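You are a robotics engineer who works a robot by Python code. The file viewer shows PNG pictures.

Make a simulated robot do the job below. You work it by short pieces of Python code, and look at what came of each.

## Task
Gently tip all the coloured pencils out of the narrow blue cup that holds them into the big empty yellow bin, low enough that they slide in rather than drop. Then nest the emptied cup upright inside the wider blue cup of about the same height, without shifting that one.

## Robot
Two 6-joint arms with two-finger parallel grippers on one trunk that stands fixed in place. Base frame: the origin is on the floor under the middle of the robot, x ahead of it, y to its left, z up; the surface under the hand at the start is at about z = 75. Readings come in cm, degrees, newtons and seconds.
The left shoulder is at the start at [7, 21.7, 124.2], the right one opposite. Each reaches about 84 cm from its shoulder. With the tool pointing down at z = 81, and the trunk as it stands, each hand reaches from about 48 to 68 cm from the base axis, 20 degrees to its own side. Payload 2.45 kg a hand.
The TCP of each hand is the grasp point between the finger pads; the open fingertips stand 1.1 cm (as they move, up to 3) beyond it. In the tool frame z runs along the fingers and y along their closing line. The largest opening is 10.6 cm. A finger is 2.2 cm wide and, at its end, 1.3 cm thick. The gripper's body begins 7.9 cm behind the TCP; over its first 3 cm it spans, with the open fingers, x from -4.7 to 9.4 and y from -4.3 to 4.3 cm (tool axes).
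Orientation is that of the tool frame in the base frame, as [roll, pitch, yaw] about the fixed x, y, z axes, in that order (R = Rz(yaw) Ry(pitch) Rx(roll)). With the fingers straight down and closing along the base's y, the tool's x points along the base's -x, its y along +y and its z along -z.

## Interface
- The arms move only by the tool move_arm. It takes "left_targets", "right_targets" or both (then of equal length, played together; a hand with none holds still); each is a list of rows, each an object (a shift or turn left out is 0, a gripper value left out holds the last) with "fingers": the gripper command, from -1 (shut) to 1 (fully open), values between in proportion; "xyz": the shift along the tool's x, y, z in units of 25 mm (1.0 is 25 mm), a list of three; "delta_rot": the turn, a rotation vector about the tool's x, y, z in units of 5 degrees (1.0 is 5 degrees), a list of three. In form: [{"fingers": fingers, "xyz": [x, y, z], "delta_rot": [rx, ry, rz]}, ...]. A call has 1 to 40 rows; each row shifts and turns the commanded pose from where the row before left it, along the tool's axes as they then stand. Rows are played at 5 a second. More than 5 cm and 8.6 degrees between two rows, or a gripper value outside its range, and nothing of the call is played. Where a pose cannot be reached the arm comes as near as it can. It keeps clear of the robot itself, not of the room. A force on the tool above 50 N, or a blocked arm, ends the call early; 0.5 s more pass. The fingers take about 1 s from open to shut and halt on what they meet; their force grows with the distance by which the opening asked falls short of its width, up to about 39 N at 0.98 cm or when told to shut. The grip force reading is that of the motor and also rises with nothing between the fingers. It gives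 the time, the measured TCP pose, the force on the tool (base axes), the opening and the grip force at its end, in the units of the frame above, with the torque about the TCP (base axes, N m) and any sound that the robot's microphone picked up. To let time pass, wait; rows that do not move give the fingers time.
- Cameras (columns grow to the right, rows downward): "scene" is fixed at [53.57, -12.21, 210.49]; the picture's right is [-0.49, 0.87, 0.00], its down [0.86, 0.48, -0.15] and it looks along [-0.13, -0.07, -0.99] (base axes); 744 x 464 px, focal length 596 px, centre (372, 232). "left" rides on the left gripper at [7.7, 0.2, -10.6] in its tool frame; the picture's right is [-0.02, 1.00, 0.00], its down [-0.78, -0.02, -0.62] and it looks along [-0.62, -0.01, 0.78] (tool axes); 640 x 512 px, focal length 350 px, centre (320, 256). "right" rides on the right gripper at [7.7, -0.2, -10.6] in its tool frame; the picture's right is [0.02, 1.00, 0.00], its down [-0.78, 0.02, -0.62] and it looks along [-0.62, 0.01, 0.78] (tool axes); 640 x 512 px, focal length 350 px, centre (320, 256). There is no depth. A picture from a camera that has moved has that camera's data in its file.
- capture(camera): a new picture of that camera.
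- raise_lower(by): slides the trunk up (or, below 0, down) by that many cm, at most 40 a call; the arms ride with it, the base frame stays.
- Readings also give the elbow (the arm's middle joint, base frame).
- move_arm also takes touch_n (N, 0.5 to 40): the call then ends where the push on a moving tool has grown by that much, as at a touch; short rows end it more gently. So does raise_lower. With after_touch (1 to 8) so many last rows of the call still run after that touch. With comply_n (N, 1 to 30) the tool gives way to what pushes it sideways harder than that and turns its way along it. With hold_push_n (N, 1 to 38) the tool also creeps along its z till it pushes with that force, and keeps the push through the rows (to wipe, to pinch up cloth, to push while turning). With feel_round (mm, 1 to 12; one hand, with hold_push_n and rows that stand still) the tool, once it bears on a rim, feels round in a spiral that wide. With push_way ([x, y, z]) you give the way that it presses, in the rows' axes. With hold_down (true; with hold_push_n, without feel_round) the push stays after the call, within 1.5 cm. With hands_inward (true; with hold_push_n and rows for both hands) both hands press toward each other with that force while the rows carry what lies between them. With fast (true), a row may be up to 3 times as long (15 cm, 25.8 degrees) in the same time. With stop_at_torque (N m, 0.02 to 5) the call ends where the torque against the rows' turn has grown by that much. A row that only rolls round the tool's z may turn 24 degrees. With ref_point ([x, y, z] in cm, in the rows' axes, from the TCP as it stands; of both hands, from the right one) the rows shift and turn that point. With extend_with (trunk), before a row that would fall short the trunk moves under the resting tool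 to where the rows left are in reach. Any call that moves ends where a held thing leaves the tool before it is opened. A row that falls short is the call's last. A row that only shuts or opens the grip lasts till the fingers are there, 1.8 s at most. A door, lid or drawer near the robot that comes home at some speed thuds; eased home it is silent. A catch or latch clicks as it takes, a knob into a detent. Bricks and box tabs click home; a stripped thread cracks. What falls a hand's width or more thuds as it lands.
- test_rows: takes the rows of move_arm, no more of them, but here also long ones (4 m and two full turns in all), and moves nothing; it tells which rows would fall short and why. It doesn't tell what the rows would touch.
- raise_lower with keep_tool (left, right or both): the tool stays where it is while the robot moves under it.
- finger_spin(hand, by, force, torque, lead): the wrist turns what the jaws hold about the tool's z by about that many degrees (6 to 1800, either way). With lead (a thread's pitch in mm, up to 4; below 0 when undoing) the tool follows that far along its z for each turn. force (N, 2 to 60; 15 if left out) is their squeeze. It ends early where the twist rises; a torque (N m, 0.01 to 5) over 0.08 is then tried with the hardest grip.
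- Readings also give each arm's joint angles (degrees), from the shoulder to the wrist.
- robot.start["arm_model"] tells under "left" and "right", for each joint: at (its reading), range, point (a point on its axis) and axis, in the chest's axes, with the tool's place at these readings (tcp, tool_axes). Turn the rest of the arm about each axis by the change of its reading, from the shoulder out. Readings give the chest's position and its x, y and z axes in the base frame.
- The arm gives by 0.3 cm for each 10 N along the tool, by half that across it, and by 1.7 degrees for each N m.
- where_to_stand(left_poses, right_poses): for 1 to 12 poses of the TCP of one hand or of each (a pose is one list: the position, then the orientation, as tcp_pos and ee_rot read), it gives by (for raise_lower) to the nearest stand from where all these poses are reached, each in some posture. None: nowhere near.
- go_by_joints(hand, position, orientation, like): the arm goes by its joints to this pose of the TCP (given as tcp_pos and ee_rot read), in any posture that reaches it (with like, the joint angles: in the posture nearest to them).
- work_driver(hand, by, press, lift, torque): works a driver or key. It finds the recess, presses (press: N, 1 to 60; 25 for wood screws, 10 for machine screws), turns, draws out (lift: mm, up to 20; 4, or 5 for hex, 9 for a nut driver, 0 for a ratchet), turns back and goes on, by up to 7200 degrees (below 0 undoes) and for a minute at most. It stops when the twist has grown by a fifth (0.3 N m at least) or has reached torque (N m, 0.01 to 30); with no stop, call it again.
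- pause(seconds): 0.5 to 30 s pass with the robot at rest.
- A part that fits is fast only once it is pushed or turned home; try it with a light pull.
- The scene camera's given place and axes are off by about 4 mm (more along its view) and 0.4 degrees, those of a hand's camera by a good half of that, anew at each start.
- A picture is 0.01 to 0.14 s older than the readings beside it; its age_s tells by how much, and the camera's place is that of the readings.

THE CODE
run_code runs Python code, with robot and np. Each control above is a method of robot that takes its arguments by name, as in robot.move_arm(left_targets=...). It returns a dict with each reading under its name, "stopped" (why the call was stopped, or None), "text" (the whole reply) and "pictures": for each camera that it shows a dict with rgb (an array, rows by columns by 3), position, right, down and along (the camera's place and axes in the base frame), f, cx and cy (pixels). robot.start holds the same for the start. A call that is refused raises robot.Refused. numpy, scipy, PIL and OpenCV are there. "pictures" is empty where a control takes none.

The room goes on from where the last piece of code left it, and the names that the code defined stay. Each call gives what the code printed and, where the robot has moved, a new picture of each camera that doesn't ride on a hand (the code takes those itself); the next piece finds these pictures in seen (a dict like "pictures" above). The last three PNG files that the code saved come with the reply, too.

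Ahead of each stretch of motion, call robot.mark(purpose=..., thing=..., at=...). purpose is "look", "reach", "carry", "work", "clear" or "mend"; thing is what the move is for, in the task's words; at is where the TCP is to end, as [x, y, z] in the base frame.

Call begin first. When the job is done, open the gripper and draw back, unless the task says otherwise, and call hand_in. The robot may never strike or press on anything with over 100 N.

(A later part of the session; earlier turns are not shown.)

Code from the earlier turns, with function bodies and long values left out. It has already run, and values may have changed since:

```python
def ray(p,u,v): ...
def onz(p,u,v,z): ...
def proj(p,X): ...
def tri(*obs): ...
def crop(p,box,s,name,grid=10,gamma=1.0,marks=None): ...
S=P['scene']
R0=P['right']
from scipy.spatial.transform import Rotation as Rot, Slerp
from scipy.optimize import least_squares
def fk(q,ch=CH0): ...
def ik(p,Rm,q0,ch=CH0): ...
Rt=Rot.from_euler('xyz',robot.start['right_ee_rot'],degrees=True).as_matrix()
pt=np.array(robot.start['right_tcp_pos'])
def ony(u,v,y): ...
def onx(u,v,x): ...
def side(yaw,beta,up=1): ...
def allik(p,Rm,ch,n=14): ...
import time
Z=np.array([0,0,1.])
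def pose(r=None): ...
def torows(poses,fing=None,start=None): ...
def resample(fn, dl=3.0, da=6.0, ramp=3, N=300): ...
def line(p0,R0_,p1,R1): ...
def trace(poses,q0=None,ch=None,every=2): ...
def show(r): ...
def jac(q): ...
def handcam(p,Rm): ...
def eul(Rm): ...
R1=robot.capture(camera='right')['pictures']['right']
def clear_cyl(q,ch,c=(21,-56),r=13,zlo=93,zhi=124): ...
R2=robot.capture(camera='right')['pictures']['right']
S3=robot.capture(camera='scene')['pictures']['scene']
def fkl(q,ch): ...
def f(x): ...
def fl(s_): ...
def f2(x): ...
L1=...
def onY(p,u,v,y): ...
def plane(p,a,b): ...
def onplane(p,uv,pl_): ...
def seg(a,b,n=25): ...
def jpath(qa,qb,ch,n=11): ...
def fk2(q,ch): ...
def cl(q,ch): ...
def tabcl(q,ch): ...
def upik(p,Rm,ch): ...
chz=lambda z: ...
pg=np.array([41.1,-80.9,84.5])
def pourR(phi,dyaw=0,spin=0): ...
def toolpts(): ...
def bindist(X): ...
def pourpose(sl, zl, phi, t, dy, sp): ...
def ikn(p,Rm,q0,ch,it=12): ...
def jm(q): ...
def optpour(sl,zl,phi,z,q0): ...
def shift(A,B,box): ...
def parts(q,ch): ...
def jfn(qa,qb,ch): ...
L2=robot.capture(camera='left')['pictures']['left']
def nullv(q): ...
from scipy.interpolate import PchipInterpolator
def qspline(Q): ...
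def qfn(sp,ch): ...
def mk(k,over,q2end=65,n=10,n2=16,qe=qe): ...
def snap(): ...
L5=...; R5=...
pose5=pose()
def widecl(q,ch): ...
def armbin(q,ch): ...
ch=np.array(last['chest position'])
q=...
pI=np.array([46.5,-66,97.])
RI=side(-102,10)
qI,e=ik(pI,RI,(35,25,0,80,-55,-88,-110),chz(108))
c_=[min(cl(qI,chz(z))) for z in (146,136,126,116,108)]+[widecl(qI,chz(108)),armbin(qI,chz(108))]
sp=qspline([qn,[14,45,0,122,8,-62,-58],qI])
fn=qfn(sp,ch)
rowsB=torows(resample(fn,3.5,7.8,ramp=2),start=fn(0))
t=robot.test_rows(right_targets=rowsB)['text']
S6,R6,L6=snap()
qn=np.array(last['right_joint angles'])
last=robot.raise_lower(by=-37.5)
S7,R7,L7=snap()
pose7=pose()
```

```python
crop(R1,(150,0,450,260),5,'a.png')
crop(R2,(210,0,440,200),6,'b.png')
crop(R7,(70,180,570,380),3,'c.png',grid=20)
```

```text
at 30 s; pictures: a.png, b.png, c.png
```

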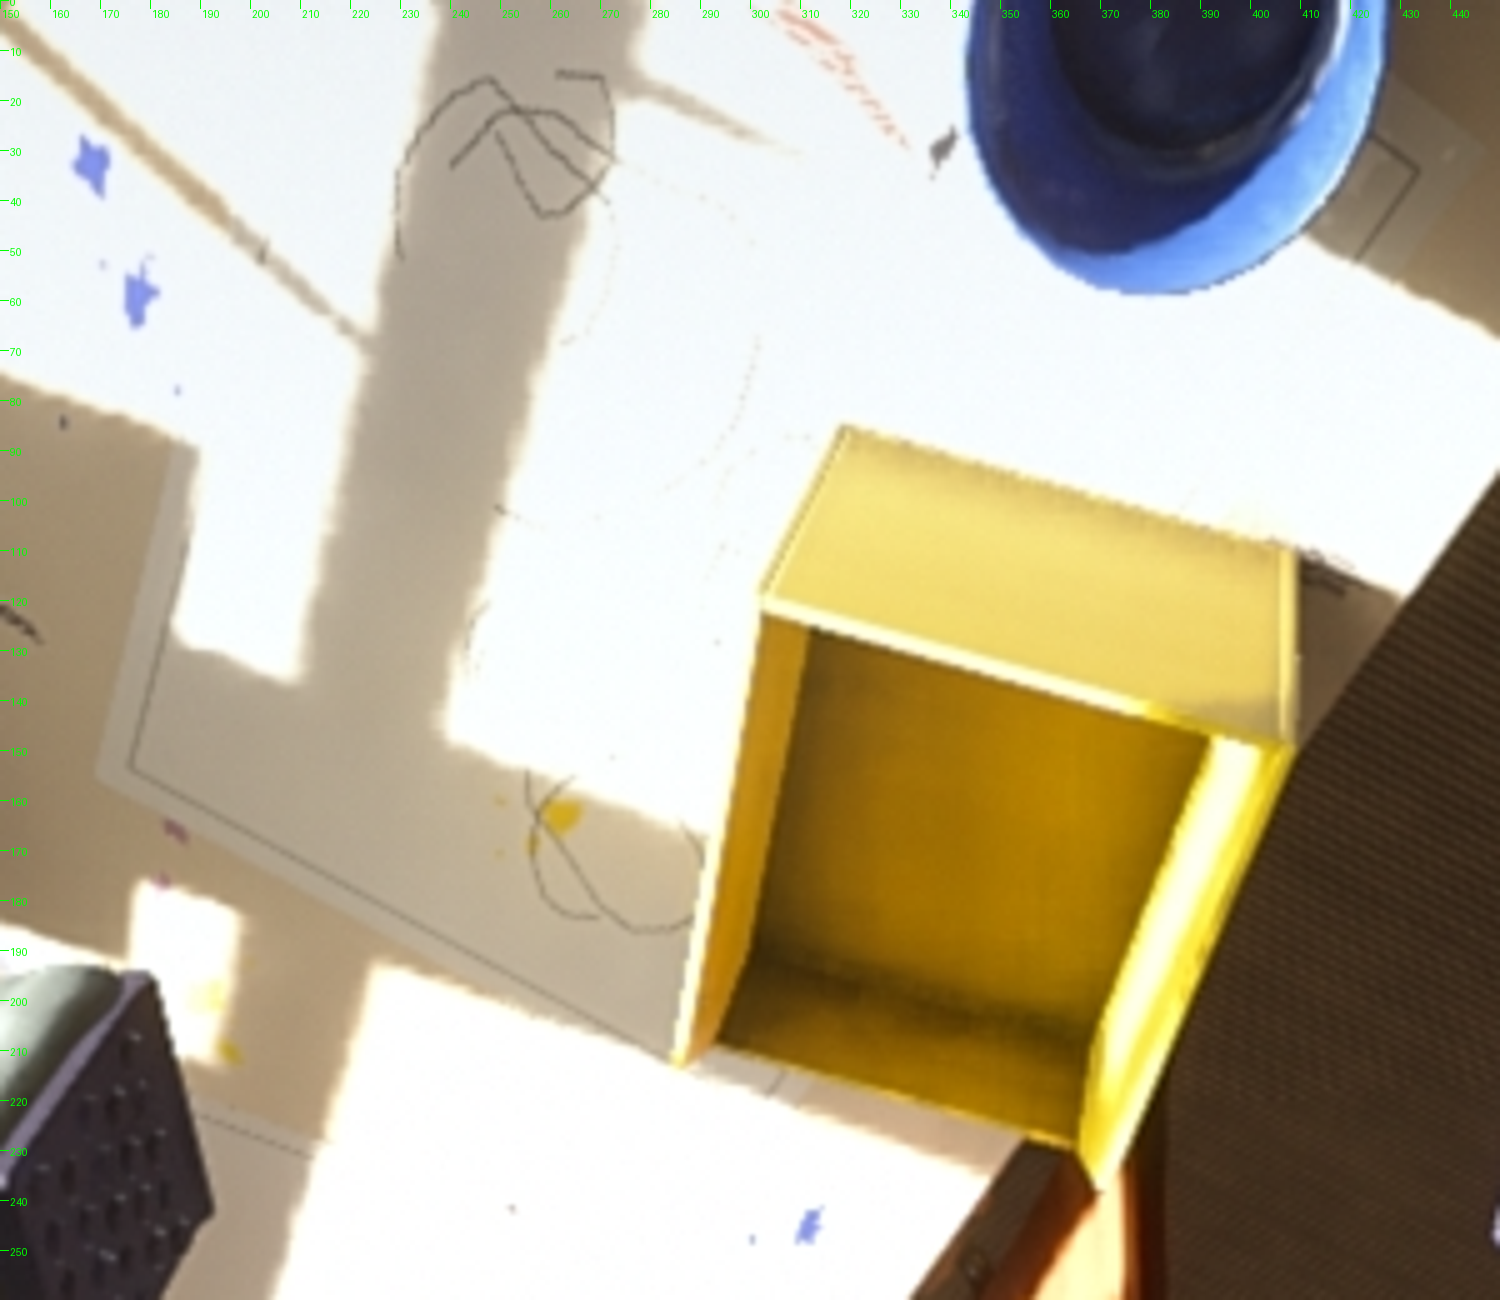

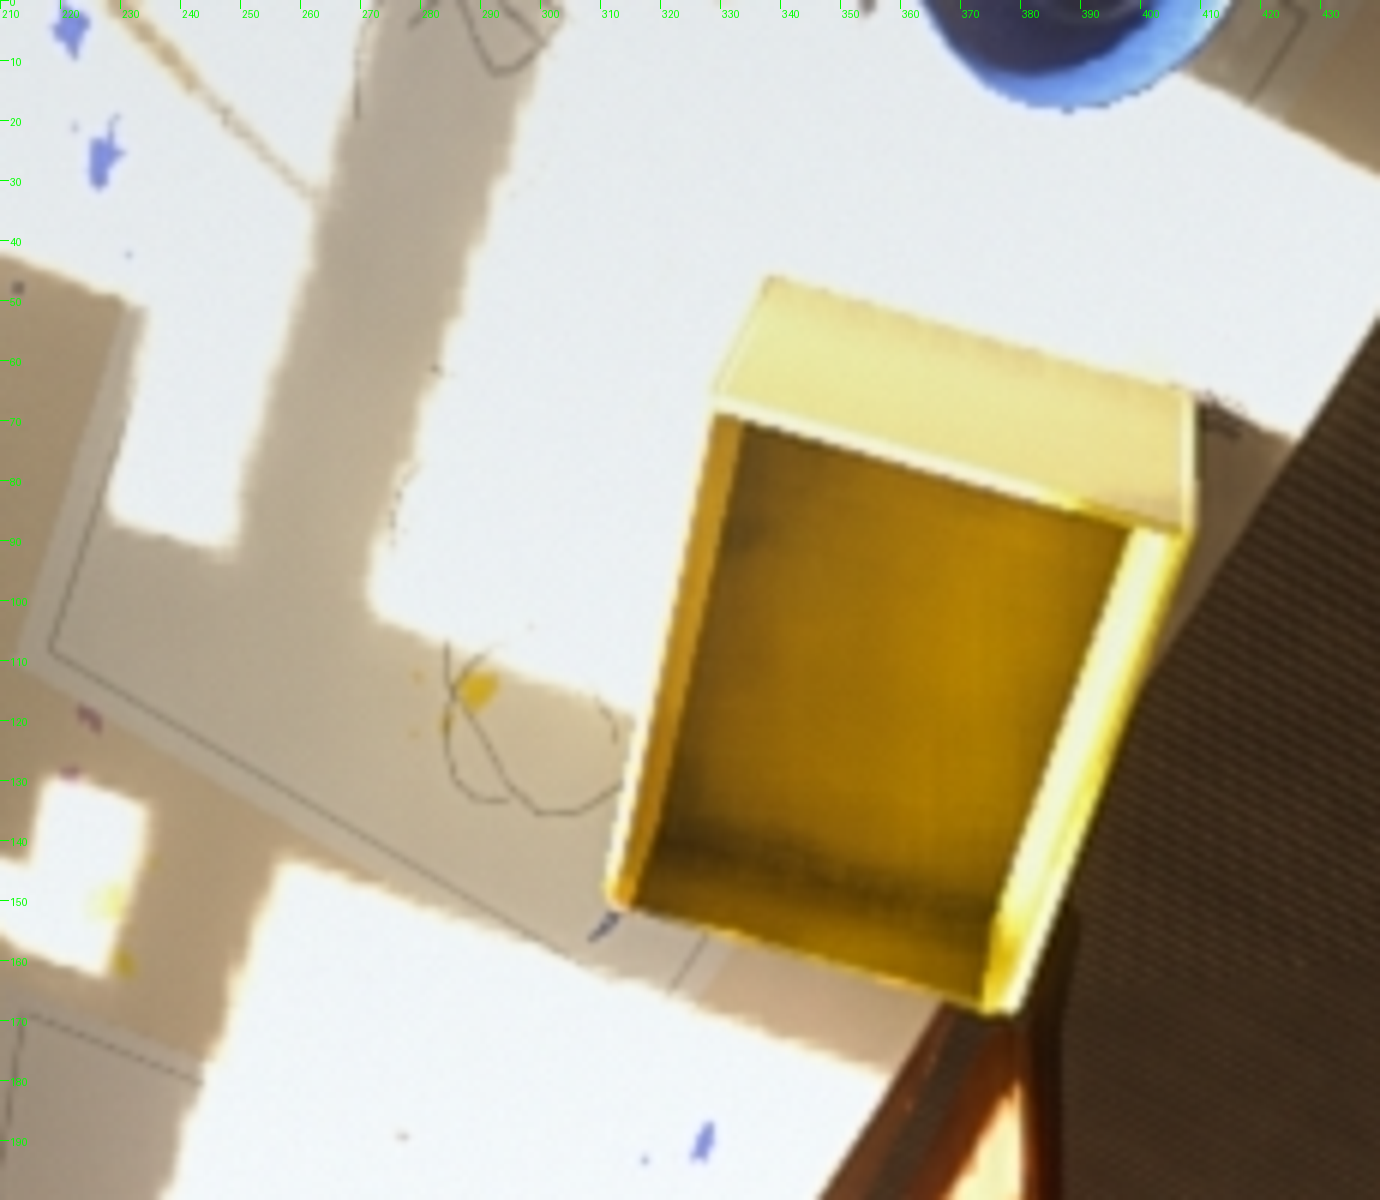

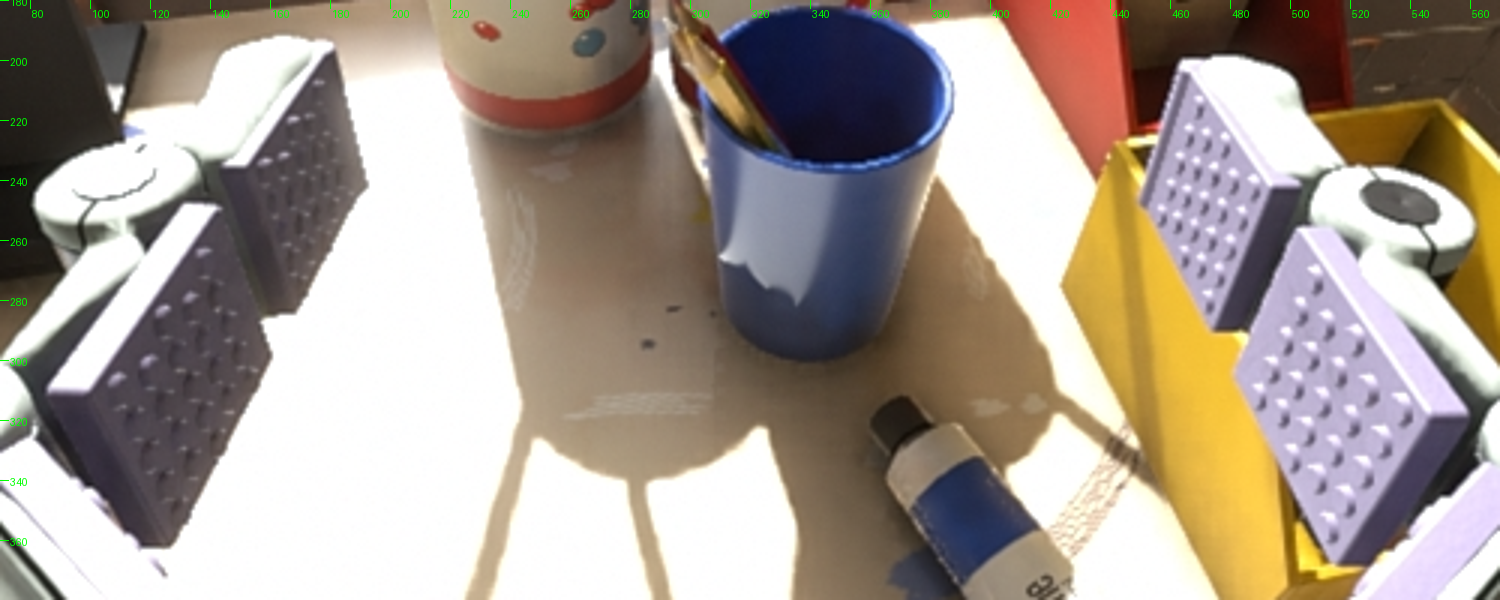

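```python
V={'S':S,'R0':R0,'R1':R1,'R2':R2,'R6':R6,'R7':R7,'L1':L1,'L7':L7}
def C(o,s,*p): return [(o[0]+x/s,o[1]+y/s) for x,y in p]
tabpts={
'dot1':{'S':(130.5,155),'R0':(29.5,125.5),'R6':(300.1,400.3),'R7':(294.5,282.9)},
'dot2':{'S':(133,162.3),'R0':(42.5,133.7),'R6':(295.4,409.1),'R7':(285.9,294.6)},
'blue1':{'S':(151.7,216.7),'R0':(130,186.7),'R1':(168.3,33),'R2':(221.7,5.3),'R7':(201,411)},
'blue2':{'S':(151.4,231.8),'R1':(177.7,59),'R2':(227.1,26.3)},
'scrib':{'S':(210,213),'R0':(188.5,148.7),'R1':(253.8,22.4)},
'yel':{'R0':(249.6,251.4),'R1':(262.2,163),'R2':(289.7,115),'S':(191.5,309)},
'blue3':{'R0':(328.2,302.8),'R1':(311.8,245),'R2':(327.2,190.3),'L1':(610,52.5)},
'frame':{'R0':(333,87.3),'R1':(433.7,34),'R2':(427.5,1.8),'S':(315.6,224.3)},
'frame2':{'R1':(176,153.3),'R2':(218.3,108.5),'S':(117.3,301.2)},
'dot3':{'R1':(162.6,84.4),'R2':(213,48),'S':(132.5,247)},
}
freepts={'redtip':{'R7':(293.4,178),'R6':(301,365.7)},'whitetip':{'R7':(290.8,185.7),'R6':(298.3,371)},
'can2blue':{'R7':(266,194.2),'L7':(381.6,262.6),'R6':(283.3,341.7)},'can2red':{'R7':(232.2,190.3),'L7':(392.3,267)},
'sbin':{'R7':(440.5,227),'R6':(382,378.5),'S':(159.5,92.7)},
}
binobs={ # (s,t,z) keys: s 0/c/L ; t -/+ ; z 0/h/H
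('0',-1,'H'):{'S':(233.3,245),'R0':(251.3,207.5),'L1':(436.3,122),'R1':(302,119.3),'R2':(328.7,65.5),'L7':(414.5,273)},
('0',1,'H'):{'S':(296.5,261.5),'R0':(352.5,190.5),'L1':(436,85.5),'R1':(409.3,148.5),'R2':(409,86.5),'L7':(412.3,262.5)},
('c',-1,'H'):{'S':(208.5,314.5),'R0':(280,289),'L1':(507,122.8),'R1':(284,212.8),'R2':(310.7,148)},
('c',1,'H'):{'S':(274,338.5),'R0':(366.6,278),'L1':(522.5,81.5),'R1':(371.5,238),'R2':(380,168.5)},
('L',-1,'h'):{'S':(209.5,334),'L1':(528,98)},
('L',1,'h'):{'S':(273.3,353.7),'L1':(548,53)},
('0',1,'0'):{'S':(304,268.5),'R0':(347.5,154),'L1':(442,32.5),'R1':(409.3,109.5),'R2':(409,66),'L7':(420.2,201)},
('0',-1,'0'):{'R0':(262,169.6),'R1':(318,84.8),'R2':(337.8,45.7)},
('L',1,'0'):{'L1':(549.7,23.2)}}
circ={
'nrim':{'R7':C((270,165),8,(945,370),(905,258),(820,190),(700,145),(580,134),(450,152),(350,196),(262,365),(330,485),(480,560),(640,583),(790,558),(900,485)),
 'R6':C((280,335),12,(862,470),(820,320),(720,228),(580,196),(410,250),(335,335),(470,705),(610,745),(740,705),(830,610)),
 'S':C((80,80),12,(530,296),(680,345),(748,490),(700,635),(560,712),(312,520),(370,365)),
 'L1':C((340,10),6,(155,942),(215,920),(230,972))},
'nbot':{'R7':C((270,165),8,(345,975),(400,1035),(480,1073),(560,1084),(650,1070),(730,1022))},
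'wrim':{'R0':C((220,30),5,(85,310),(120,195),(250,125),(370,172),(440,270),(453,350),(415,460),(290,524),(170,485),(105,405)),
 'R1':C((150,0),5,(966,90),(990,195),(1060,270),(1160,296),(1260,265),(1340,195),(1386,60)),
 'R2':C((210,0),6,(935,30),(990,88),(1070,110),(1160,85),(1220,30)),
 'S':C((190,160),6,(437,230),(475,142),(560,108),(650,142),(685,230),(650,315),(560,353),(472,315)),
 'L1':C((340,10),6,(139,505),(240,446),(361,520),(260,581),(180,560),(320,470)),
 'L7':C((320,185),9,(172,530),(535,582),(360,524),(350,590))},
'wbot':{'L1':C((340,10),6,(205,285),(240,255),(285,247),(330,260),(365,292)),'L7':C((320,185),9,(268,183),(330,167),(400,168),(470,183),(528,212))}}
def corr(p,*ds):
    M=np.column_stack([p['right'],p['down'],p['along']]);o=np.array(p['position'],float)
    for d in ds:
        o=o+M@d[:3];M=M@Rot.from_rotvec(np.radians(d[3:])).as_matrix()
    return dict(p,position=o,right=M[:,0],down=M[:,1],along=M[:,2])
ang=np.linspace(0,2*np.pi,181)
def circle(c,r): return np.c_[c[0]+r*np.cos(ang),c[1]+r*np.sin(ang),np.full(len(ang),c[2])]
def cdist(uv,pts):
    a=uv[:-1];d=uv[1:]-a;out=[]
    for p in np.array(pts):
        t=np.clip(((p-a)*d).sum(1)/(d*d).sum(1),0,1);e=p-a-t[:,None]*d;n=np.linalg.norm(e,axis=1);i=n.argmin()
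        out.append(n[i]*np.sign(d[i,0]*e[i,1]-d[i,1]*e[i,0]))
    return out
pads={'tipT':((180.7,197),(463.3,201.7)),'tipB':((192.5,241.3),(449.5,247.3)),'rootB':((168,284),(474,290)),'p2B':((160.5,298.3),(481.3,304.3)),'p2R':((127,361.7),(515.3,368)),'kn':((108,238.5),(536.5,247))}
def BA():
    X0={'mS':np.zeros(6),'mR':np.zeros(6),'mL':np.zeros(6),'zt':np.array([75.]),'bin':np.array([51.05,-38.95,12.6,19.6,14.5,12,6,15.8]),'n':np.array([41.1,-80.9,10.3,3.65,3.2]),'w':np.array([38.5,-42.3,8.6,4.3,3.4])}
    for k in V: X0['v'+k]=np.zeros(6)
    for k,o in tabpts.items(): v=list(o)[0];X0[k]=onz(V[v],*o[v],75)[:2]
    for k,o in freepts.items(): X0[k]=tri(*[(V[v],*uv) for v,uv in o.items()])[0]
    hc=dict(position=Rt.T@(R0['position']-pt),right=Rt.T@R0['right'],down=Rt.T@R0['down'],along=Rt.T@R0['along'],f=350.3,cx=320,cy=256)
    hc['position']=np.array([7.7,-.2,-10.6])
    for k,(a,b) in pads.items(): X0['p'+k]=onY(hc,*b,5.3 if k!='kn' else 6.9)
    keys=list(X0);sz=np.cumsum([0]+[len(X0[k]) for k in keys])
    un=lambda x:{k:x[sz[i]:sz[i+1]] for i,k in enumerate(keys)}
    def res(x):
        X=un(x);r=[X['mS']/[.4,.4,.8,.4,.4,.4],X['mR']/.23,X['mL']/.23,(X['zt']-75)/.5]
        cams={k:corr(V[k],X['m'+k[0]],X['v'+k]) for k in V}
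        r+=[X['v'+k]/([.1,.1,.1,.08,.08,.08] if k!='S' else .001) for k in V];zt=X['zt'][0];sg=.6
        for k,o in tabpts.items(): r+=[(proj(cams[v],[*X[k],zt])-uv)/sg for v,uv in o.items()]
        for k,o in freepts.items(): r+=[(proj(cams[v],X[k])-uv)/sg for v,uv in o.items()]
        bx,by,yw,L,W,H,h,c=X['bin'];u=np.array([np.cos(np.radians(yw)),np.sin(np.radians(yw)),0]);w=np.cross(Z,u)
        for (s_,t_,z_),o in binobs.items():
            Pn=np.array([bx,by,zt])+u*{'0':0,'c':c,'L':L}[s_]+w*t_*W/2+Z*{'0':0,'h':h,'H':H}[z_]
            r+=[(proj(cams[v],Pn)-uv)/.8 for v,uv in o.items()]
        for k,o in circ.items():
            cx,cy,hh,r1,r0=X[k[0]];cc=circle((cx,cy,zt+hh),r1) if k[1:]=='rim' else circle((cx,cy,zt),r0)
            r+=[np.array(cdist(proj(cams[v],cc),pp))/.8 for v,pp in o.items()]
        h2=corr(hc,X['mR'])
        for k,(a,b) in pads.items():
            Pn=X['p'+k];r+=[(proj(h2,Pn*[1,-1,1])-a)/1.,(proj(h2,Pn)-b)/1.]
        r.append([(X['ptipT'][0]+X['ptipB'][0])/.1,(X['ptipT'][1]-5.32)/.05,(X['ptipB'][1]-5.32)/.05])
        return np.concatenate([np.ravel(a) for a in r])
    s=least_squares(res,np.concatenate([X0[k] for k in keys]),loss='soft_l1',max_nfev=25)
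    cov=un(np.sqrt(np.diag(np.linalg.pinv(s.jac.T@s.jac))))
    print('rms',np.sqrt(np.mean(s.fun**2)),np.abs(s.fun).max())
    return un(s.x),cov
t0=time.time();X,cov=BA()
for k in ['mS','mR','mL','zt','bin','n','w','redtip','whitetip','sbin','ptipT','ptipB','prootB','pkn']+['v'+k for k in V]: print(k,X[k],'+-',cov[k])
print(time.time()-t0)
print(pose7[1].T@(R7['position']-pose7[0]),Rt.T@(R0['position']-pt))
```

```text
rms 0.5576002747472929 2.9794050604007083
mS [ 0.14 -0.04 -0.59  0.47  0.01  0.28] +- [0.35 0.36 0.39 0.16 0.16 0.13]
mR [ 0.    0.14 -0.03 -0.09 -0.09 -0.05] +- [0.04 0.1  0.11 0.12 0.12 0.07]
mL [ 0.04  0.    0.03 -0.15 -0.13  0.25] +- [0.19 0.19 0.2  0.14 0.12 0.17]
zt [75.08] +- [0.18]
bin [ 50.89 -39.01  12.22  19.83  14.32  12.37   6.42  15.96] +- [0.11 0.11 0.2  0.1  0.07 0.1  0.16 0.09]
n [ 40.87 -81.33  10.42   4.03   3.37] +- [0.1  0.2  0.15 0.03 0.11]
w [ 38.78 -42.28   9.17   4.53   3.47] +- [0.1  0.1  0.13 0.03 0.12]
redtip [ 45.58 -82.08  88.89] +- [0.1  0.24 0.21]
whitetip [ 45.96 -81.32  88.69] +- [0.1  0.24 0.21]
sbin [ 31.25 -79.59  82.93] +- [0.17 0.24 0.27]
ptipT [1.06 5.32 0.94] +- [0.08 0.05 0.17]
ptipB [-1.05  5.32  0.94] +- [0.08 0.05 0.17]
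prootB [-0.43  5.08 -2.26] +- [1.29 0.81 1.35]
pkn [ 1.73  6.06 -2.72] +- [0.87 0.89 1.17]
vS [ 0. -0. -0.  0.  0.  0.] +- [0. 0. 0. 0. 0. 0.]
vR0 [ 0.02 -0.04  0.03  0.02  0.02 -0.02] +- [0.08 0.09 0.09 0.07 0.07 0.07]
vR1 [-0.03  0.01 -0.12 -0.   -0.02 -0.03] +- [0.08 0.08 0.11 0.07 0.07 0.07]
vR2 [-0.02  0.01  0.05 -0.01 -0.01  0.01] +- [0.09 0.09 0.1  0.07 0.07 0.07]
vR6 [-0.02  0.01  0.01 -0.01 -0.02 -0.  ] +- [0.09 0.09 0.1  0.07 0.07 0.08]
vR7 [ 0.03  0.01 -0.02  0.    0.02  0.01] +- [0.08 0.09 0.09 0.08 0.08 0.08]
vL1 [ 0.04  0.03  0.01 -0.03  0.02  0.04] +- [0.1  0.1  0.1  0.07 0.07 0.09]
vL7 [-0.03 -0.03 -0.    0.01 -0.04 -0.01] +- [0.1  0.1  0.1  0.07 0.08 0.08]
7.086673259735107
[  7.9   -0.23 -10.58] [  7.76  -0.31 -10.97]
at 30 s; pictures: none, as the robot has not moved
```

```python
CAL=X
def cc(p,k): return corr(p,CAL['m'+k])
def silh(p,uvs,c):
    out=[]
    for uv in uvs:
        o,d=ray(p,*uv);t=((np.array(c)-o[:2])@d[:2])/(d[:2]@d[:2]);Pn=o+d*t
        out.append((round(Pn[2]-75.08,2),round(np.linalg.norm(Pn[:2]-c),2)))
    return np.array(out).T
R7c=corr(R7,X['mR'],X['vR7'])
print(silh(R7c,C((270,165),8,(270,440),(283,540),(296,640),(308,740),(322,860),(334,940)),X['n'][:2]))
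print(silh(R7c,C((270,165),8,(922,460),(897,570),(862,690),(828,800),(800,890),(775,965)),X['n'][:2]))
L7c=corr(L7,X['mL'],X['vL7'])
print(silh(L7c,C((320,185),9,(265,200),(240,300),(212,400),(186,495)),X['w'][:2]))
print(silh(L7c,C((320,185),9,(530,220),(531,320),(529,420),(527,530)),X['w'][:2]))
r=robot.capture(camera='right');print(r.keys());print(r['text']);print(r['pictures']['right']['position'],R7['position'])
ch=np.array(last['chest position']);qn=np.array(last['right_joint angles'])
print('fk',fk(qn,ch)[0],'read',pose7[0],'from cam',R7['position']-pose7[1]@[7.7,-.2,-10.6])
print('5: read',pose5[0],'from cam',R5['position']-pose5[1]@[7.7,-.2,-10.6])
print('6: from cam',R6['position']-pose7[1]@[7.7,-.2,-10.6])
for L in (L1,L2,L5,L6,L7): print(L['position'],np.round(L['along'],4).tolist())
```

```text
[[ 8.9   7.18  5.33  3.33  0.7  -1.22]
 [ 3.94  3.8   3.64  3.49  3.3   3.11]]
[[ 9.55  7.71  5.48  3.22  1.21 -0.61]
 [ 3.9   3.89  3.78  3.65  3.53  3.4 ]]
[[0.23 2.92 5.59 8.11]
 [3.4  3.64 3.95 4.24]]
[[-0.15  2.43  4.99  7.78]
 [ 3.3   3.68  3.97  4.3 ]]
dict_keys(['stopped', 'text', 'taken', 'pictures'])
taken
[ 48.81 -57.32 107.1 ] [ 48.81 -57.32 107.1 ]
fk [ 46.41 -65.93  97.25] read [ 46.7  -66.12  97.48] from cam [ 46.72 -66.18  97.68]
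5: read [ 54.01 -22.62 139.49] from cam [ 54.06 -22.63 139.53]
6: from cam [ 46.6  -66.21 135.18]
[ 38.62  35.91 135.92] [-0.1051, -0.9841, -0.1434]
[ 38.65  35.85 136.01] [-0.1057, -0.9842, -0.1426]
[ 38.66  35.9  136.  ] [-0.1058, -0.9842, -0.1421]
[ 38.68  35.82 136.02] [-0.1058, -0.9842, -0.1426]
[38.83 35.9  98.44] [-0.103, -0.9846, -0.1408]
at 30 s; pictures: none, as the robot has not moved
```

```python
WC=dict(c=np.array([38.78,-42.28]),r=4.53,z=84.25)
BIN=dict(L=19.83,W=14.32,H=12.37,h=6.42,c=15.96,t=.3)
ub=np.array([np.cos(np.radians(12.22)),np.sin(np.radians(12.22)),0]);vb=np.cross(Z,ub);B0=np.array([50.89,-39.01,75.08])
NC=np.array([40.87,-81.33,84.35])
def parts(q,ch):
    p,Rm,J,A=fk2(q,ch);T=lambda v:p+Rm@np.array(v,float)
    fd=(J[5]-J[4])/np.linalg.norm(J[5]-J[4]);ud=(J[2]-J[1])/np.linalg.norm(J[2]-J[1])
    return [(np.vstack([seg(J[1],J[1]+ud*24),seg(J[3]-1.5*A[3],J[3]+1.5*A[3],3)]),4.5),(seg(J[4]-5*fd,J[5]),3.4),(seg(J[5],T((0,0,-11))),4.7),(np.vstack([seg(T((0,6.5,1)),T((0,6.5,-6)),5),seg(T((0,-6.5,1)),T((0,-6.5,-6)),5),seg(T((8,0,-11.4)),T((4,0,-13)),3)]),1.6)]
def pspline(W,mk_):
    W=np.array(W,float);P_=[mk_(w) for w in W]
    d=np.r_[0,np.cumsum([max(np.linalg.norm(b[0]-a[0]),np.degrees(Rot.from_matrix(a[1].T@b[1]).magnitude())/3) for a,b in zip(P_,P_[1:])])]
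    sp=PchipInterpolator(d/d[-1],W);return lambda s:mk_(sp(s))
mkside=lambda w:(np.array(w[:3]),side(w[3],w[4]))
def check(fn,q,ch,n=9):
    for s in np.linspace(0,1,n):
        p,Rm=fn(s);q,e=ik(p-OFF,Rm,q,ch);print(p.round(1),q.round(0),round(e,1),'flw',cl(q,ch),'wide',widecl(q,ch),'bin',armbin(q,ch),'tab',min(tabcl(q,ch)))
    return q
OFF=np.array([.25,-.15,.25])
pg=NC-0.4*side(-108,0)[:,2];zg=side(-108,0)[:,2]
pre=pg-5.5*zg+[0,0,1.6]
fn=pspline([[*pose7[0],-102,10],[*pre,-106,7],[*(pg-2*zg+[0,0,.3]),-107.5,2.5],[*pg,-108,0]],mkside)
check(fn,qn,ch,13)
```

```text
[ 46.7 -66.1  97.5] [  30.   40.    0.   83.  -46. -100. -113.] 0.0 flw [5.7, 6.3, 11.9, 8.8] wide 5.1 bin 8.6 tab 9.6
[ 46.3 -66.9  95.7] [  28.   41.    0.   82.  -45. -100. -110.] 0.0 flw [5.5, 5.6, 11.8, 9.2] wide 4.6 bin 7.0 tab 9.3
[ 45.8 -67.8  94. ] [  26.   41.    0.   80.  -44.  -99. -107.] 0.0 flw [5.3, 5.0, 12.0, 9.8] wide 4.2 bin 5.5 tab 9.1
[ 45.4 -68.7  92.4] [  25.   42.    0.   78.  -43.  -97. -105.] 0.0 flw [5.2, 4.5, 12.2, 10.7] wide 3.7 bin 4.2 tab 9.0
[ 45.  -69.8  91. ] [  24.   42.    0.   76.  -43.  -96. -102.] 0.0 flw [5.1, 4.0, 12.6, 11.7] wide 3.2 bin 3.2 tab 8.9
[ 44.5 -70.9  89.7] [  23.   43.    0.   73.  -42.  -94. -100.] 0.0 flw [5.0, 3.6, 13.0, 12.2] wide 2.7 bin 2.7 tab 8.9
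[ 44.  -72.1  88.6] [ 23.  43.   0.  70. -42. -92. -98.] 0.0 flw [5.0, 3.3, 13.5, 12.1] wide 2.3 bin 2.7 tab 9.0
[ 43.5 -73.4  87.5] [ 23.  43.   0.  66. -43. -90. -96.] 0.0 flw [4.9, 3.0, 14.0, 12.1] wide 2.0 bin 3.2 tab 9.1
[ 43.1 -74.7  86.6] [ 24.  43.   0.  63. -44. -88. -94.] 0.0 flw [4.9, 2.7, 14.5, 12.4] wide 1.9 bin 4.2 tab 8.1
[ 42.6 -76.1  85.8] [ 25.  43.   0.  58. -45. -85. -91.] 0.0 flw [4.9, 2.4, 15.1, 12.7] wide 2.1 bin 5.4 tab 7.1
[ 42.1 -77.6  85.1] [ 28.  43.   0.  52. -49. -82. -88.] 0.0 flw [5.0, 2.5, 15.2, 13.3] wide 2.1 bin 6.9 tab 6.0
[ 41.5 -79.3  84.6] [ 31.  42.   0.  44. -54. -78. -84.] 0.0 flw [5.2, 2.7, 15.3, 14.0] wide 2.4 bin 8.6 tab 5.1
[ 41.  -80.9  84.4] [ 36.  42.   0.  34. -60. -74. -80.] 0.0 flw [5.6, 3.0, 15.5, 14.8] wide 2.7 bin 10.3 tab 4.4
at 30 s; pictures: none, as the robot has not moved
```

```python
sub=lambda fn,a,b:(lambda s:fn(a+(b-a)*s))
robot.mark(purpose='reach',thing='narrow blue cup',at=pg.tolist())
last=robot.move_arm(right_targets=torows(resample(sub(fn,0,.66),1.8,4,ramp=2)));print(last['text'])
S8,R8,L8=snap();pose8=pose()
cx,cy,hh,r1,r0=X['n']
crop(R8,(0,0,640,512),2,'r.png',grid=50,marks=[proj(cc(R8,'R'),circle((cx,cy,75.08+hh),r1))[::4],proj(cc(R8,'R'),circle((cx,cy,75.08),r0))[::4]])
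crop(L8,(240,170,480,340),5,'a.png',grid=20,gamma=0.8)
print('flowers',shift(S3,S8,(176,0,256,80)))
```

```text
t: 32.3
left_tcp_pos: [37.32, 23.16, 96.16]
left_ee_rot: [-166.1, 42.3, 95.8]
left_wrist_force: [0.4, 0.5, 0.6]
left_moment: [-0.03, -0.01, -0.01]
left_finger_gap: 10.6
left_finger_force: 0.0
left_joint angles: [-7.9, 115.9, 0.0, 116.7, 156.9, -69.4, -81.1]
left_elbow: [11.66, 48.22, 120.71]
right_tcp_pos: [43.0, -74.45, 86.66]
right_ee_rot: [178.8, -82.3, -104.6]
right_wrist_force: [-0.2, 0.4, 0.6]
right_moment: [0.01, 0.0, -0.01]
right_finger_gap: 10.57
right_finger_force: 0.0
right_joint angles: [24.0, 43.1, 0.0, 63.2, -43.4, -88.4, -93.9]
right_elbow: [18.42, -42.16, 89.84]
right joints allow a turn about the tool's z of: [260.0, -70.0]
trunk travel left (down, up): [-55.4, 38.6]
chest position: [0.17, 0.06, 108.77]
chest axes: [[1.0, 0.0, -0.0025], [0.0, 1.0, 0.0004], [0.0025, -0.0004, 1.0]]
stops so far: 1
flowers [-0.    0.02]
at 32 s; pictures: scene, r.png, a.png
```

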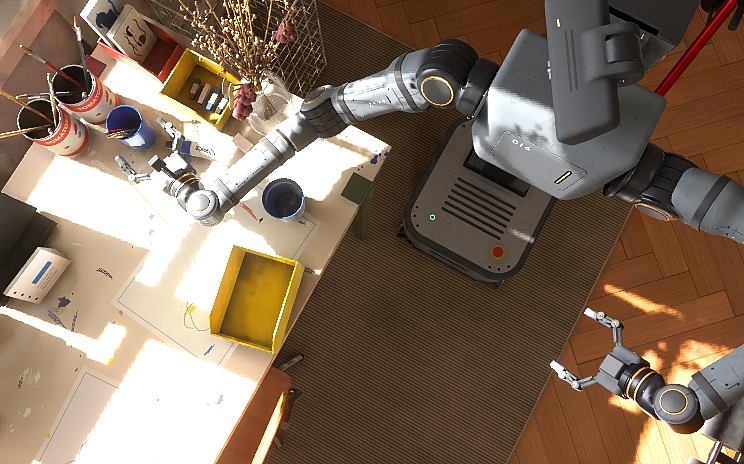

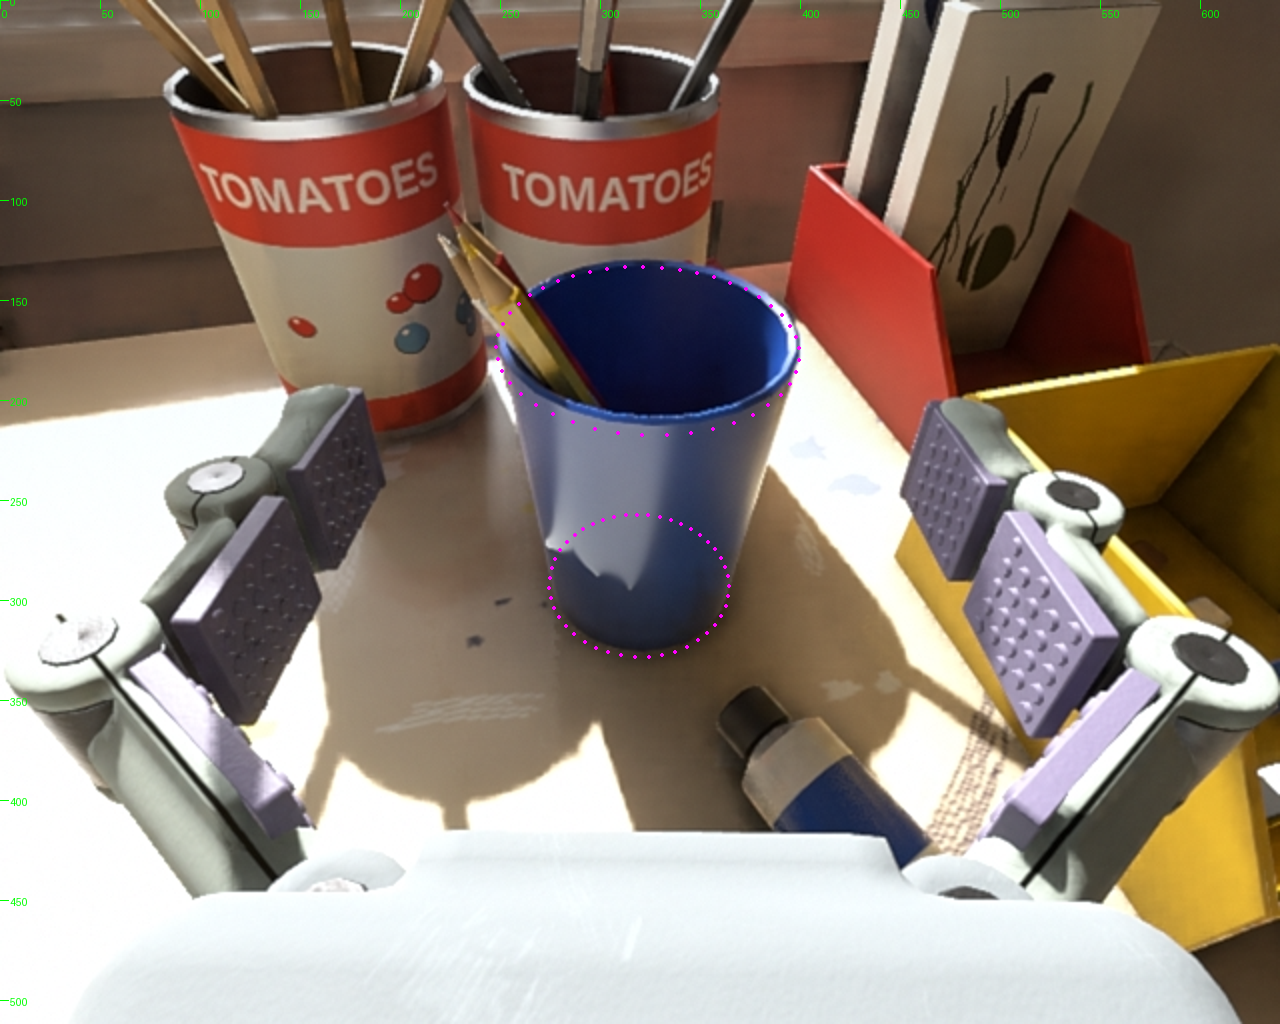

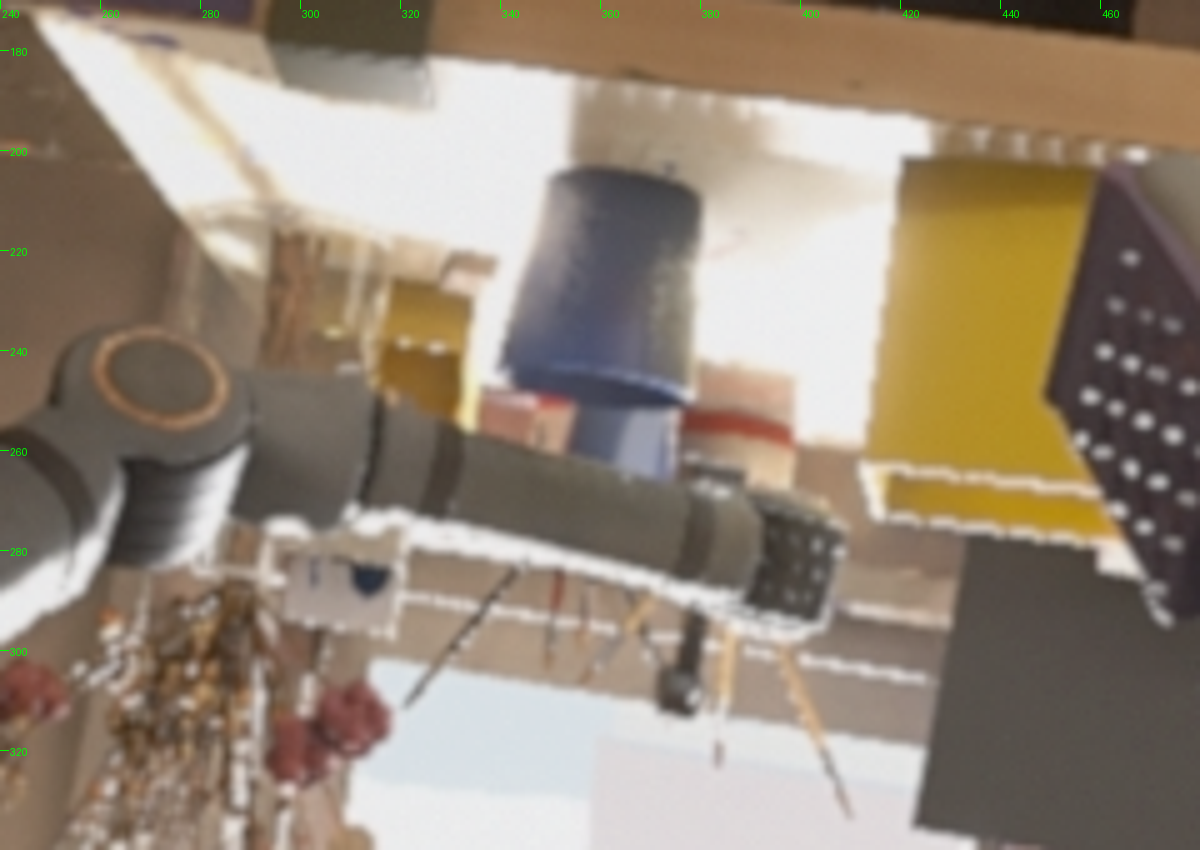

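```python
crop(R8,(210,95,420,340),6,'a.png',gamma=0.8)
print('read',pose8[0],'from cam',R8['position']-pose8[1]@[7.7,-.2,-10.6],'fk',fk(np.array(last['right_joint angles']),np.array(last['chest position']))[0],'aim',fn(.66)[0])
print(pose8[1].T@R8['along'],pose7[1].T@R7['along'],Rt.T@R0['along'])
print([np.degrees(np.arctan2(-a[0],a[2])) for a in (pose8[1].T@R8['along'],pose7[1].T@R7['along'],Rt.T@R0['along'],pose5[1].T@R5['along'])])
```

```text
read [ 43.   -74.45  86.66] from cam [ 42.93 -74.8   86.91] fk [ 42.77 -74.33  86.43] aim [ 43.1  -74.61  86.64]
[-0.62  0.01  0.78] [-0.62  0.01  0.78] [-0.62  0.01  0.78]
[np.float64(38.405660698176455), np.float64(38.29921604946559), np.float64(38.443125930776795), np.float64(38.31379678758647)]
at 32 s; pictures: a.png
```

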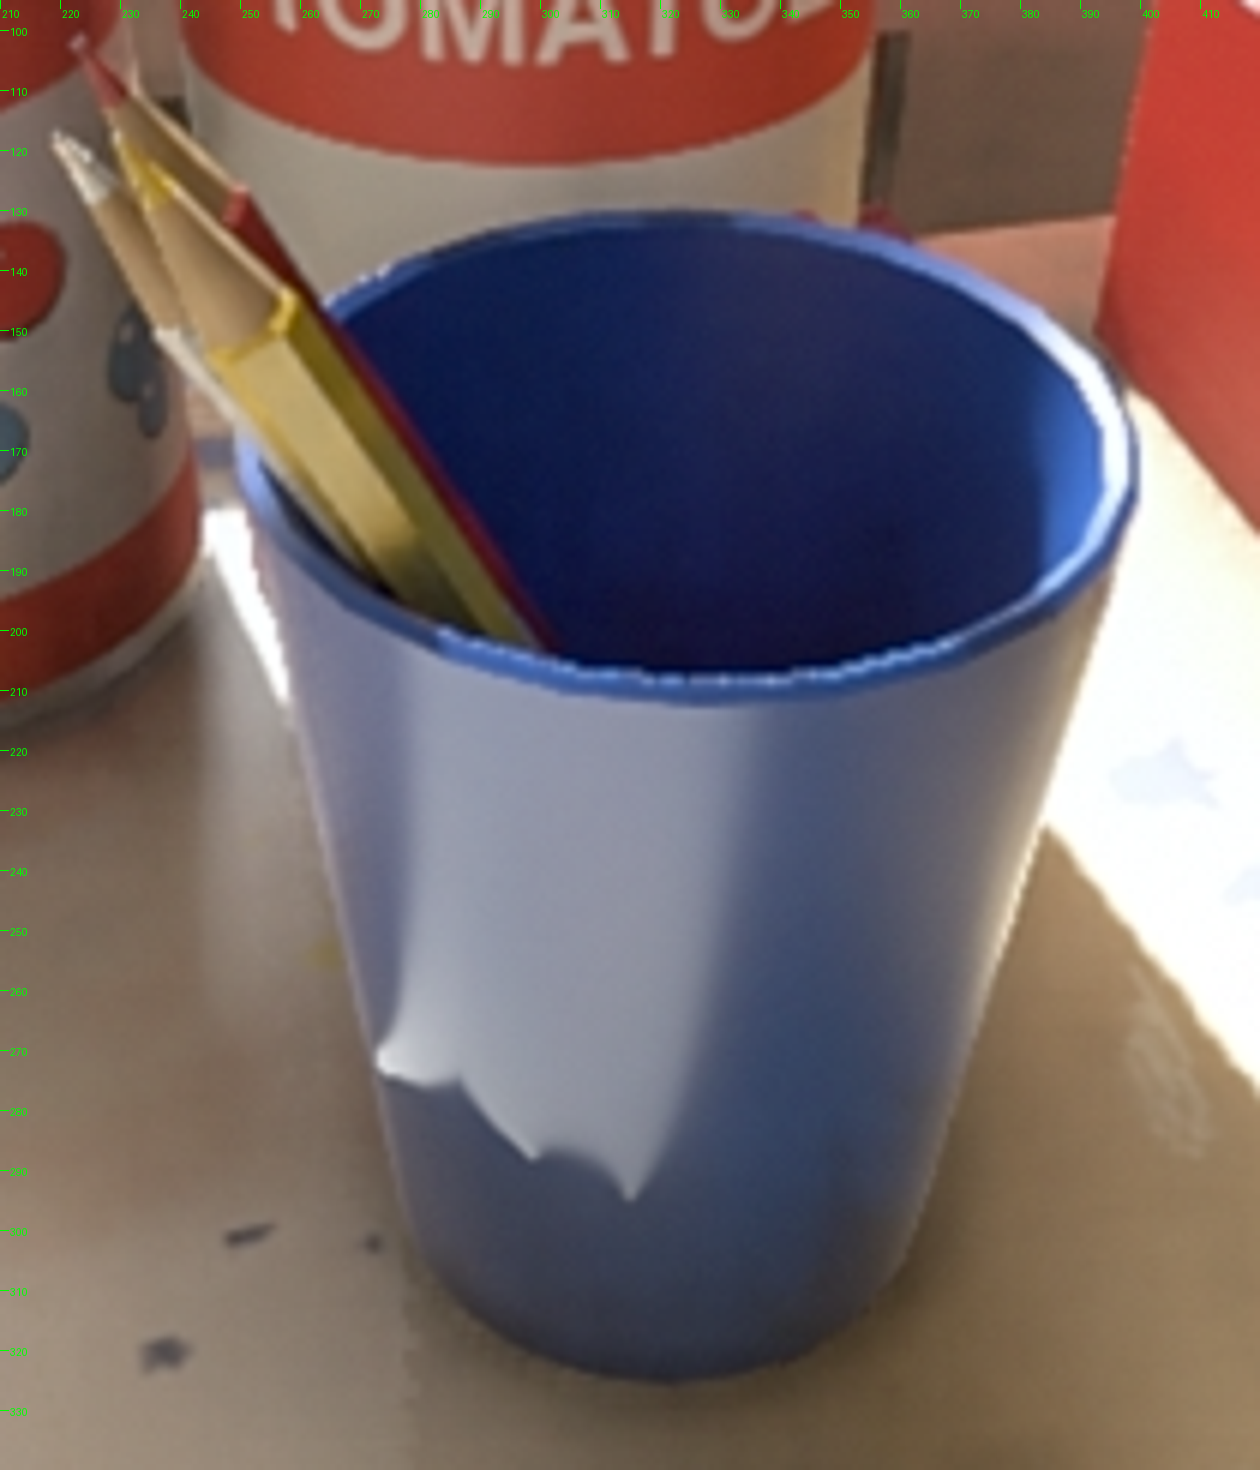

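```python
def fuse(p,ps,w=.5):
    # average the camera's own place with the one that follows from the TCP reading
    return dict(p,position=(1-w)*np.array(p['position'])+w*(ps[0]+ps[1]@[7.7,-.2,-10.6]))
V['R8']=fuse(R8,pose8);V['R7']=fuse(R7,pose7);V['R0']=fuse(R0,(pt,Rt))
tabpts['dot1']['R8']=(251.4,300.8);tabpts['dot2']['R8']=(237.3,320.4)
freepts['redtip']['R8']=(222.7,101);freepts['whitetip']['R8']=(219,116.8);freepts['can2blue']['R8']=(205.7,169);freepts['can2red']['R8']=(151,163.6)
circ['nrim']['R8']=C((210,95),6,(1141,455),(1110,365),(1010,275),(860,224),(690,209),(520,226),(380,267),(234,440),(270,540),(370,625),(530,685),(700,703),(880,685),(1030,625),(1115,540))
circ['nbot']['R8']=C((210,95),6,(440,1280),(510,1340),(590,1373),(670,1383),(760,1370),(840,1330),(895,1280))
X,cov=BA();CAL=X
for k in ['mS','mR','mL','zt','bin','n','w','redtip','whitetip','ptipT','ptipB','vR7','vR8']: print(k,X[k],'+-',cov[k])
R8c=corr(V['R8'],X['mR'],X['vR8'])
print(silh(R8c,C((210,95),6,(250,540),(283,680),(318,830),(352,980),(385,1130),(404,1210)),X['n'][:2]))
print(silh(R8c,C((210,95),6,(1120,560),(1083,690),(1045,820),(1000,975),(955,1120),(925,1215)),X['n'][:2]))
```

```text
rms 0.5663188168637722 2.9939837282286064
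mS [ 0.14 -0.06 -0.51  0.44  0.01  0.32] +- [0.34 0.37 0.38 0.16 0.16 0.13]
mR [ 0.01  0.15 -0.05 -0.11 -0.13 -0.02] +- [0.04 0.1  0.1  0.11 0.11 0.07]
mL [ 0.06 -0.02  0.02 -0.16 -0.13  0.27] +- [0.19 0.19 0.2  0.13 0.12 0.17]
zt [75.07] +- [0.15]
bin [ 50.92 -39.    12.18  19.83  14.32  12.37   6.42  15.96] +- [0.1  0.11 0.19 0.1  0.07 0.1  0.16 0.09]
n [ 40.89 -81.24  10.47   4.02   3.34] +- [0.08 0.16 0.1  0.03 0.07]
w [ 38.81 -42.25   9.18   4.52   3.46] +- [0.09 0.09 0.12 0.03 0.12]
redtip [ 45.6  -81.85  89.08] +- [0.07 0.21 0.13]
whitetip [ 45.9  -81.31  88.64] +- [0.07 0.19 0.13]
ptipT [1.06 5.32 0.92] +- [0.08 0.05 0.17]
ptipB [-1.05  5.32  0.92] +- [0.08 0.05 0.16]
vR7 [ 0.04 -0.05 -0.06  0.01  0.01  0.02] +- [0.07 0.08 0.09 0.07 0.07 0.08]
vR8 [-0.04  0.04  0.04 -0.   -0.03  0.02] +- [0.07 0.08 0.09 0.07 0.08 0.08]
[[ 9.65  8.03  6.04  3.75  1.08 -0.55]
 [ 4.    3.88  3.73  3.57  3.4   3.28]]
[[ 9.76  8.26  6.57  4.25  1.7  -0.22]
 [ 3.97  3.89  3.79  3.66  3.48  3.34]]
at 32 s; pictures: none, as the robot has not moved
```

```python
NC=np.array([40.89,-81.24,84.4]);pg=NC-0.4*zg
pn=np.array([43.0,-74.62,86.75])
fn=pspline([[*pn,-105.8,7.6],[*(pg-2.2*zg+[0,0,.35]),-107.5,2.5],[*pg,-108,0]],mkside)
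rows=torows(resample(fn,1.3,3,ramp=2),start=(pn,pose8[1]))
gap=lambda g:g/10.6*2-1
robot.mark(purpose='reach',thing='narrow blue cup',at=pg.tolist())
last=robot.move_arm(right_targets=rows);show(last)
S9,R9,L9=snap();pose9=pose()
cx,cy,hh,r1,r0=X['n']
c9=cc(fuse(R9,pose9),'R')
crop(R9,(0,0,640,512),2,'r.png',grid=50,marks=[proj(c9,circle((cx,cy,75.07+hh),r1))[::4],proj(c9,circle((cx,cy,75.07),r0))[::4]])
print(pg,'from cam',R9['position']-pose9[1]@[7.7,-.2,-10.6])
```

```text
stopped None
t 34.8
right_tcp_pos [41.0, -80.76, 84.44]
right_ee_rot [-129.8, -90.0, -158.0]
right_wrist_force [0.6, -0.5, -0.1]
right_moment [0.01, -0.03, -0.02]
right_finger_gap 10.57
right_finger_force 0.0
right_joint angles [35.1, 41.8, 0.0, 35.6, -59.0, -74.8, -80.2]
right_elbow [22.31, -41.25, 91.91]
chest position [0.17, 0.05, 108.77]
[ 41.01 -80.86  84.4 ] from cam [ 41.1  -81.02  84.62]
at 35 s; pictures: scene, r.png
```

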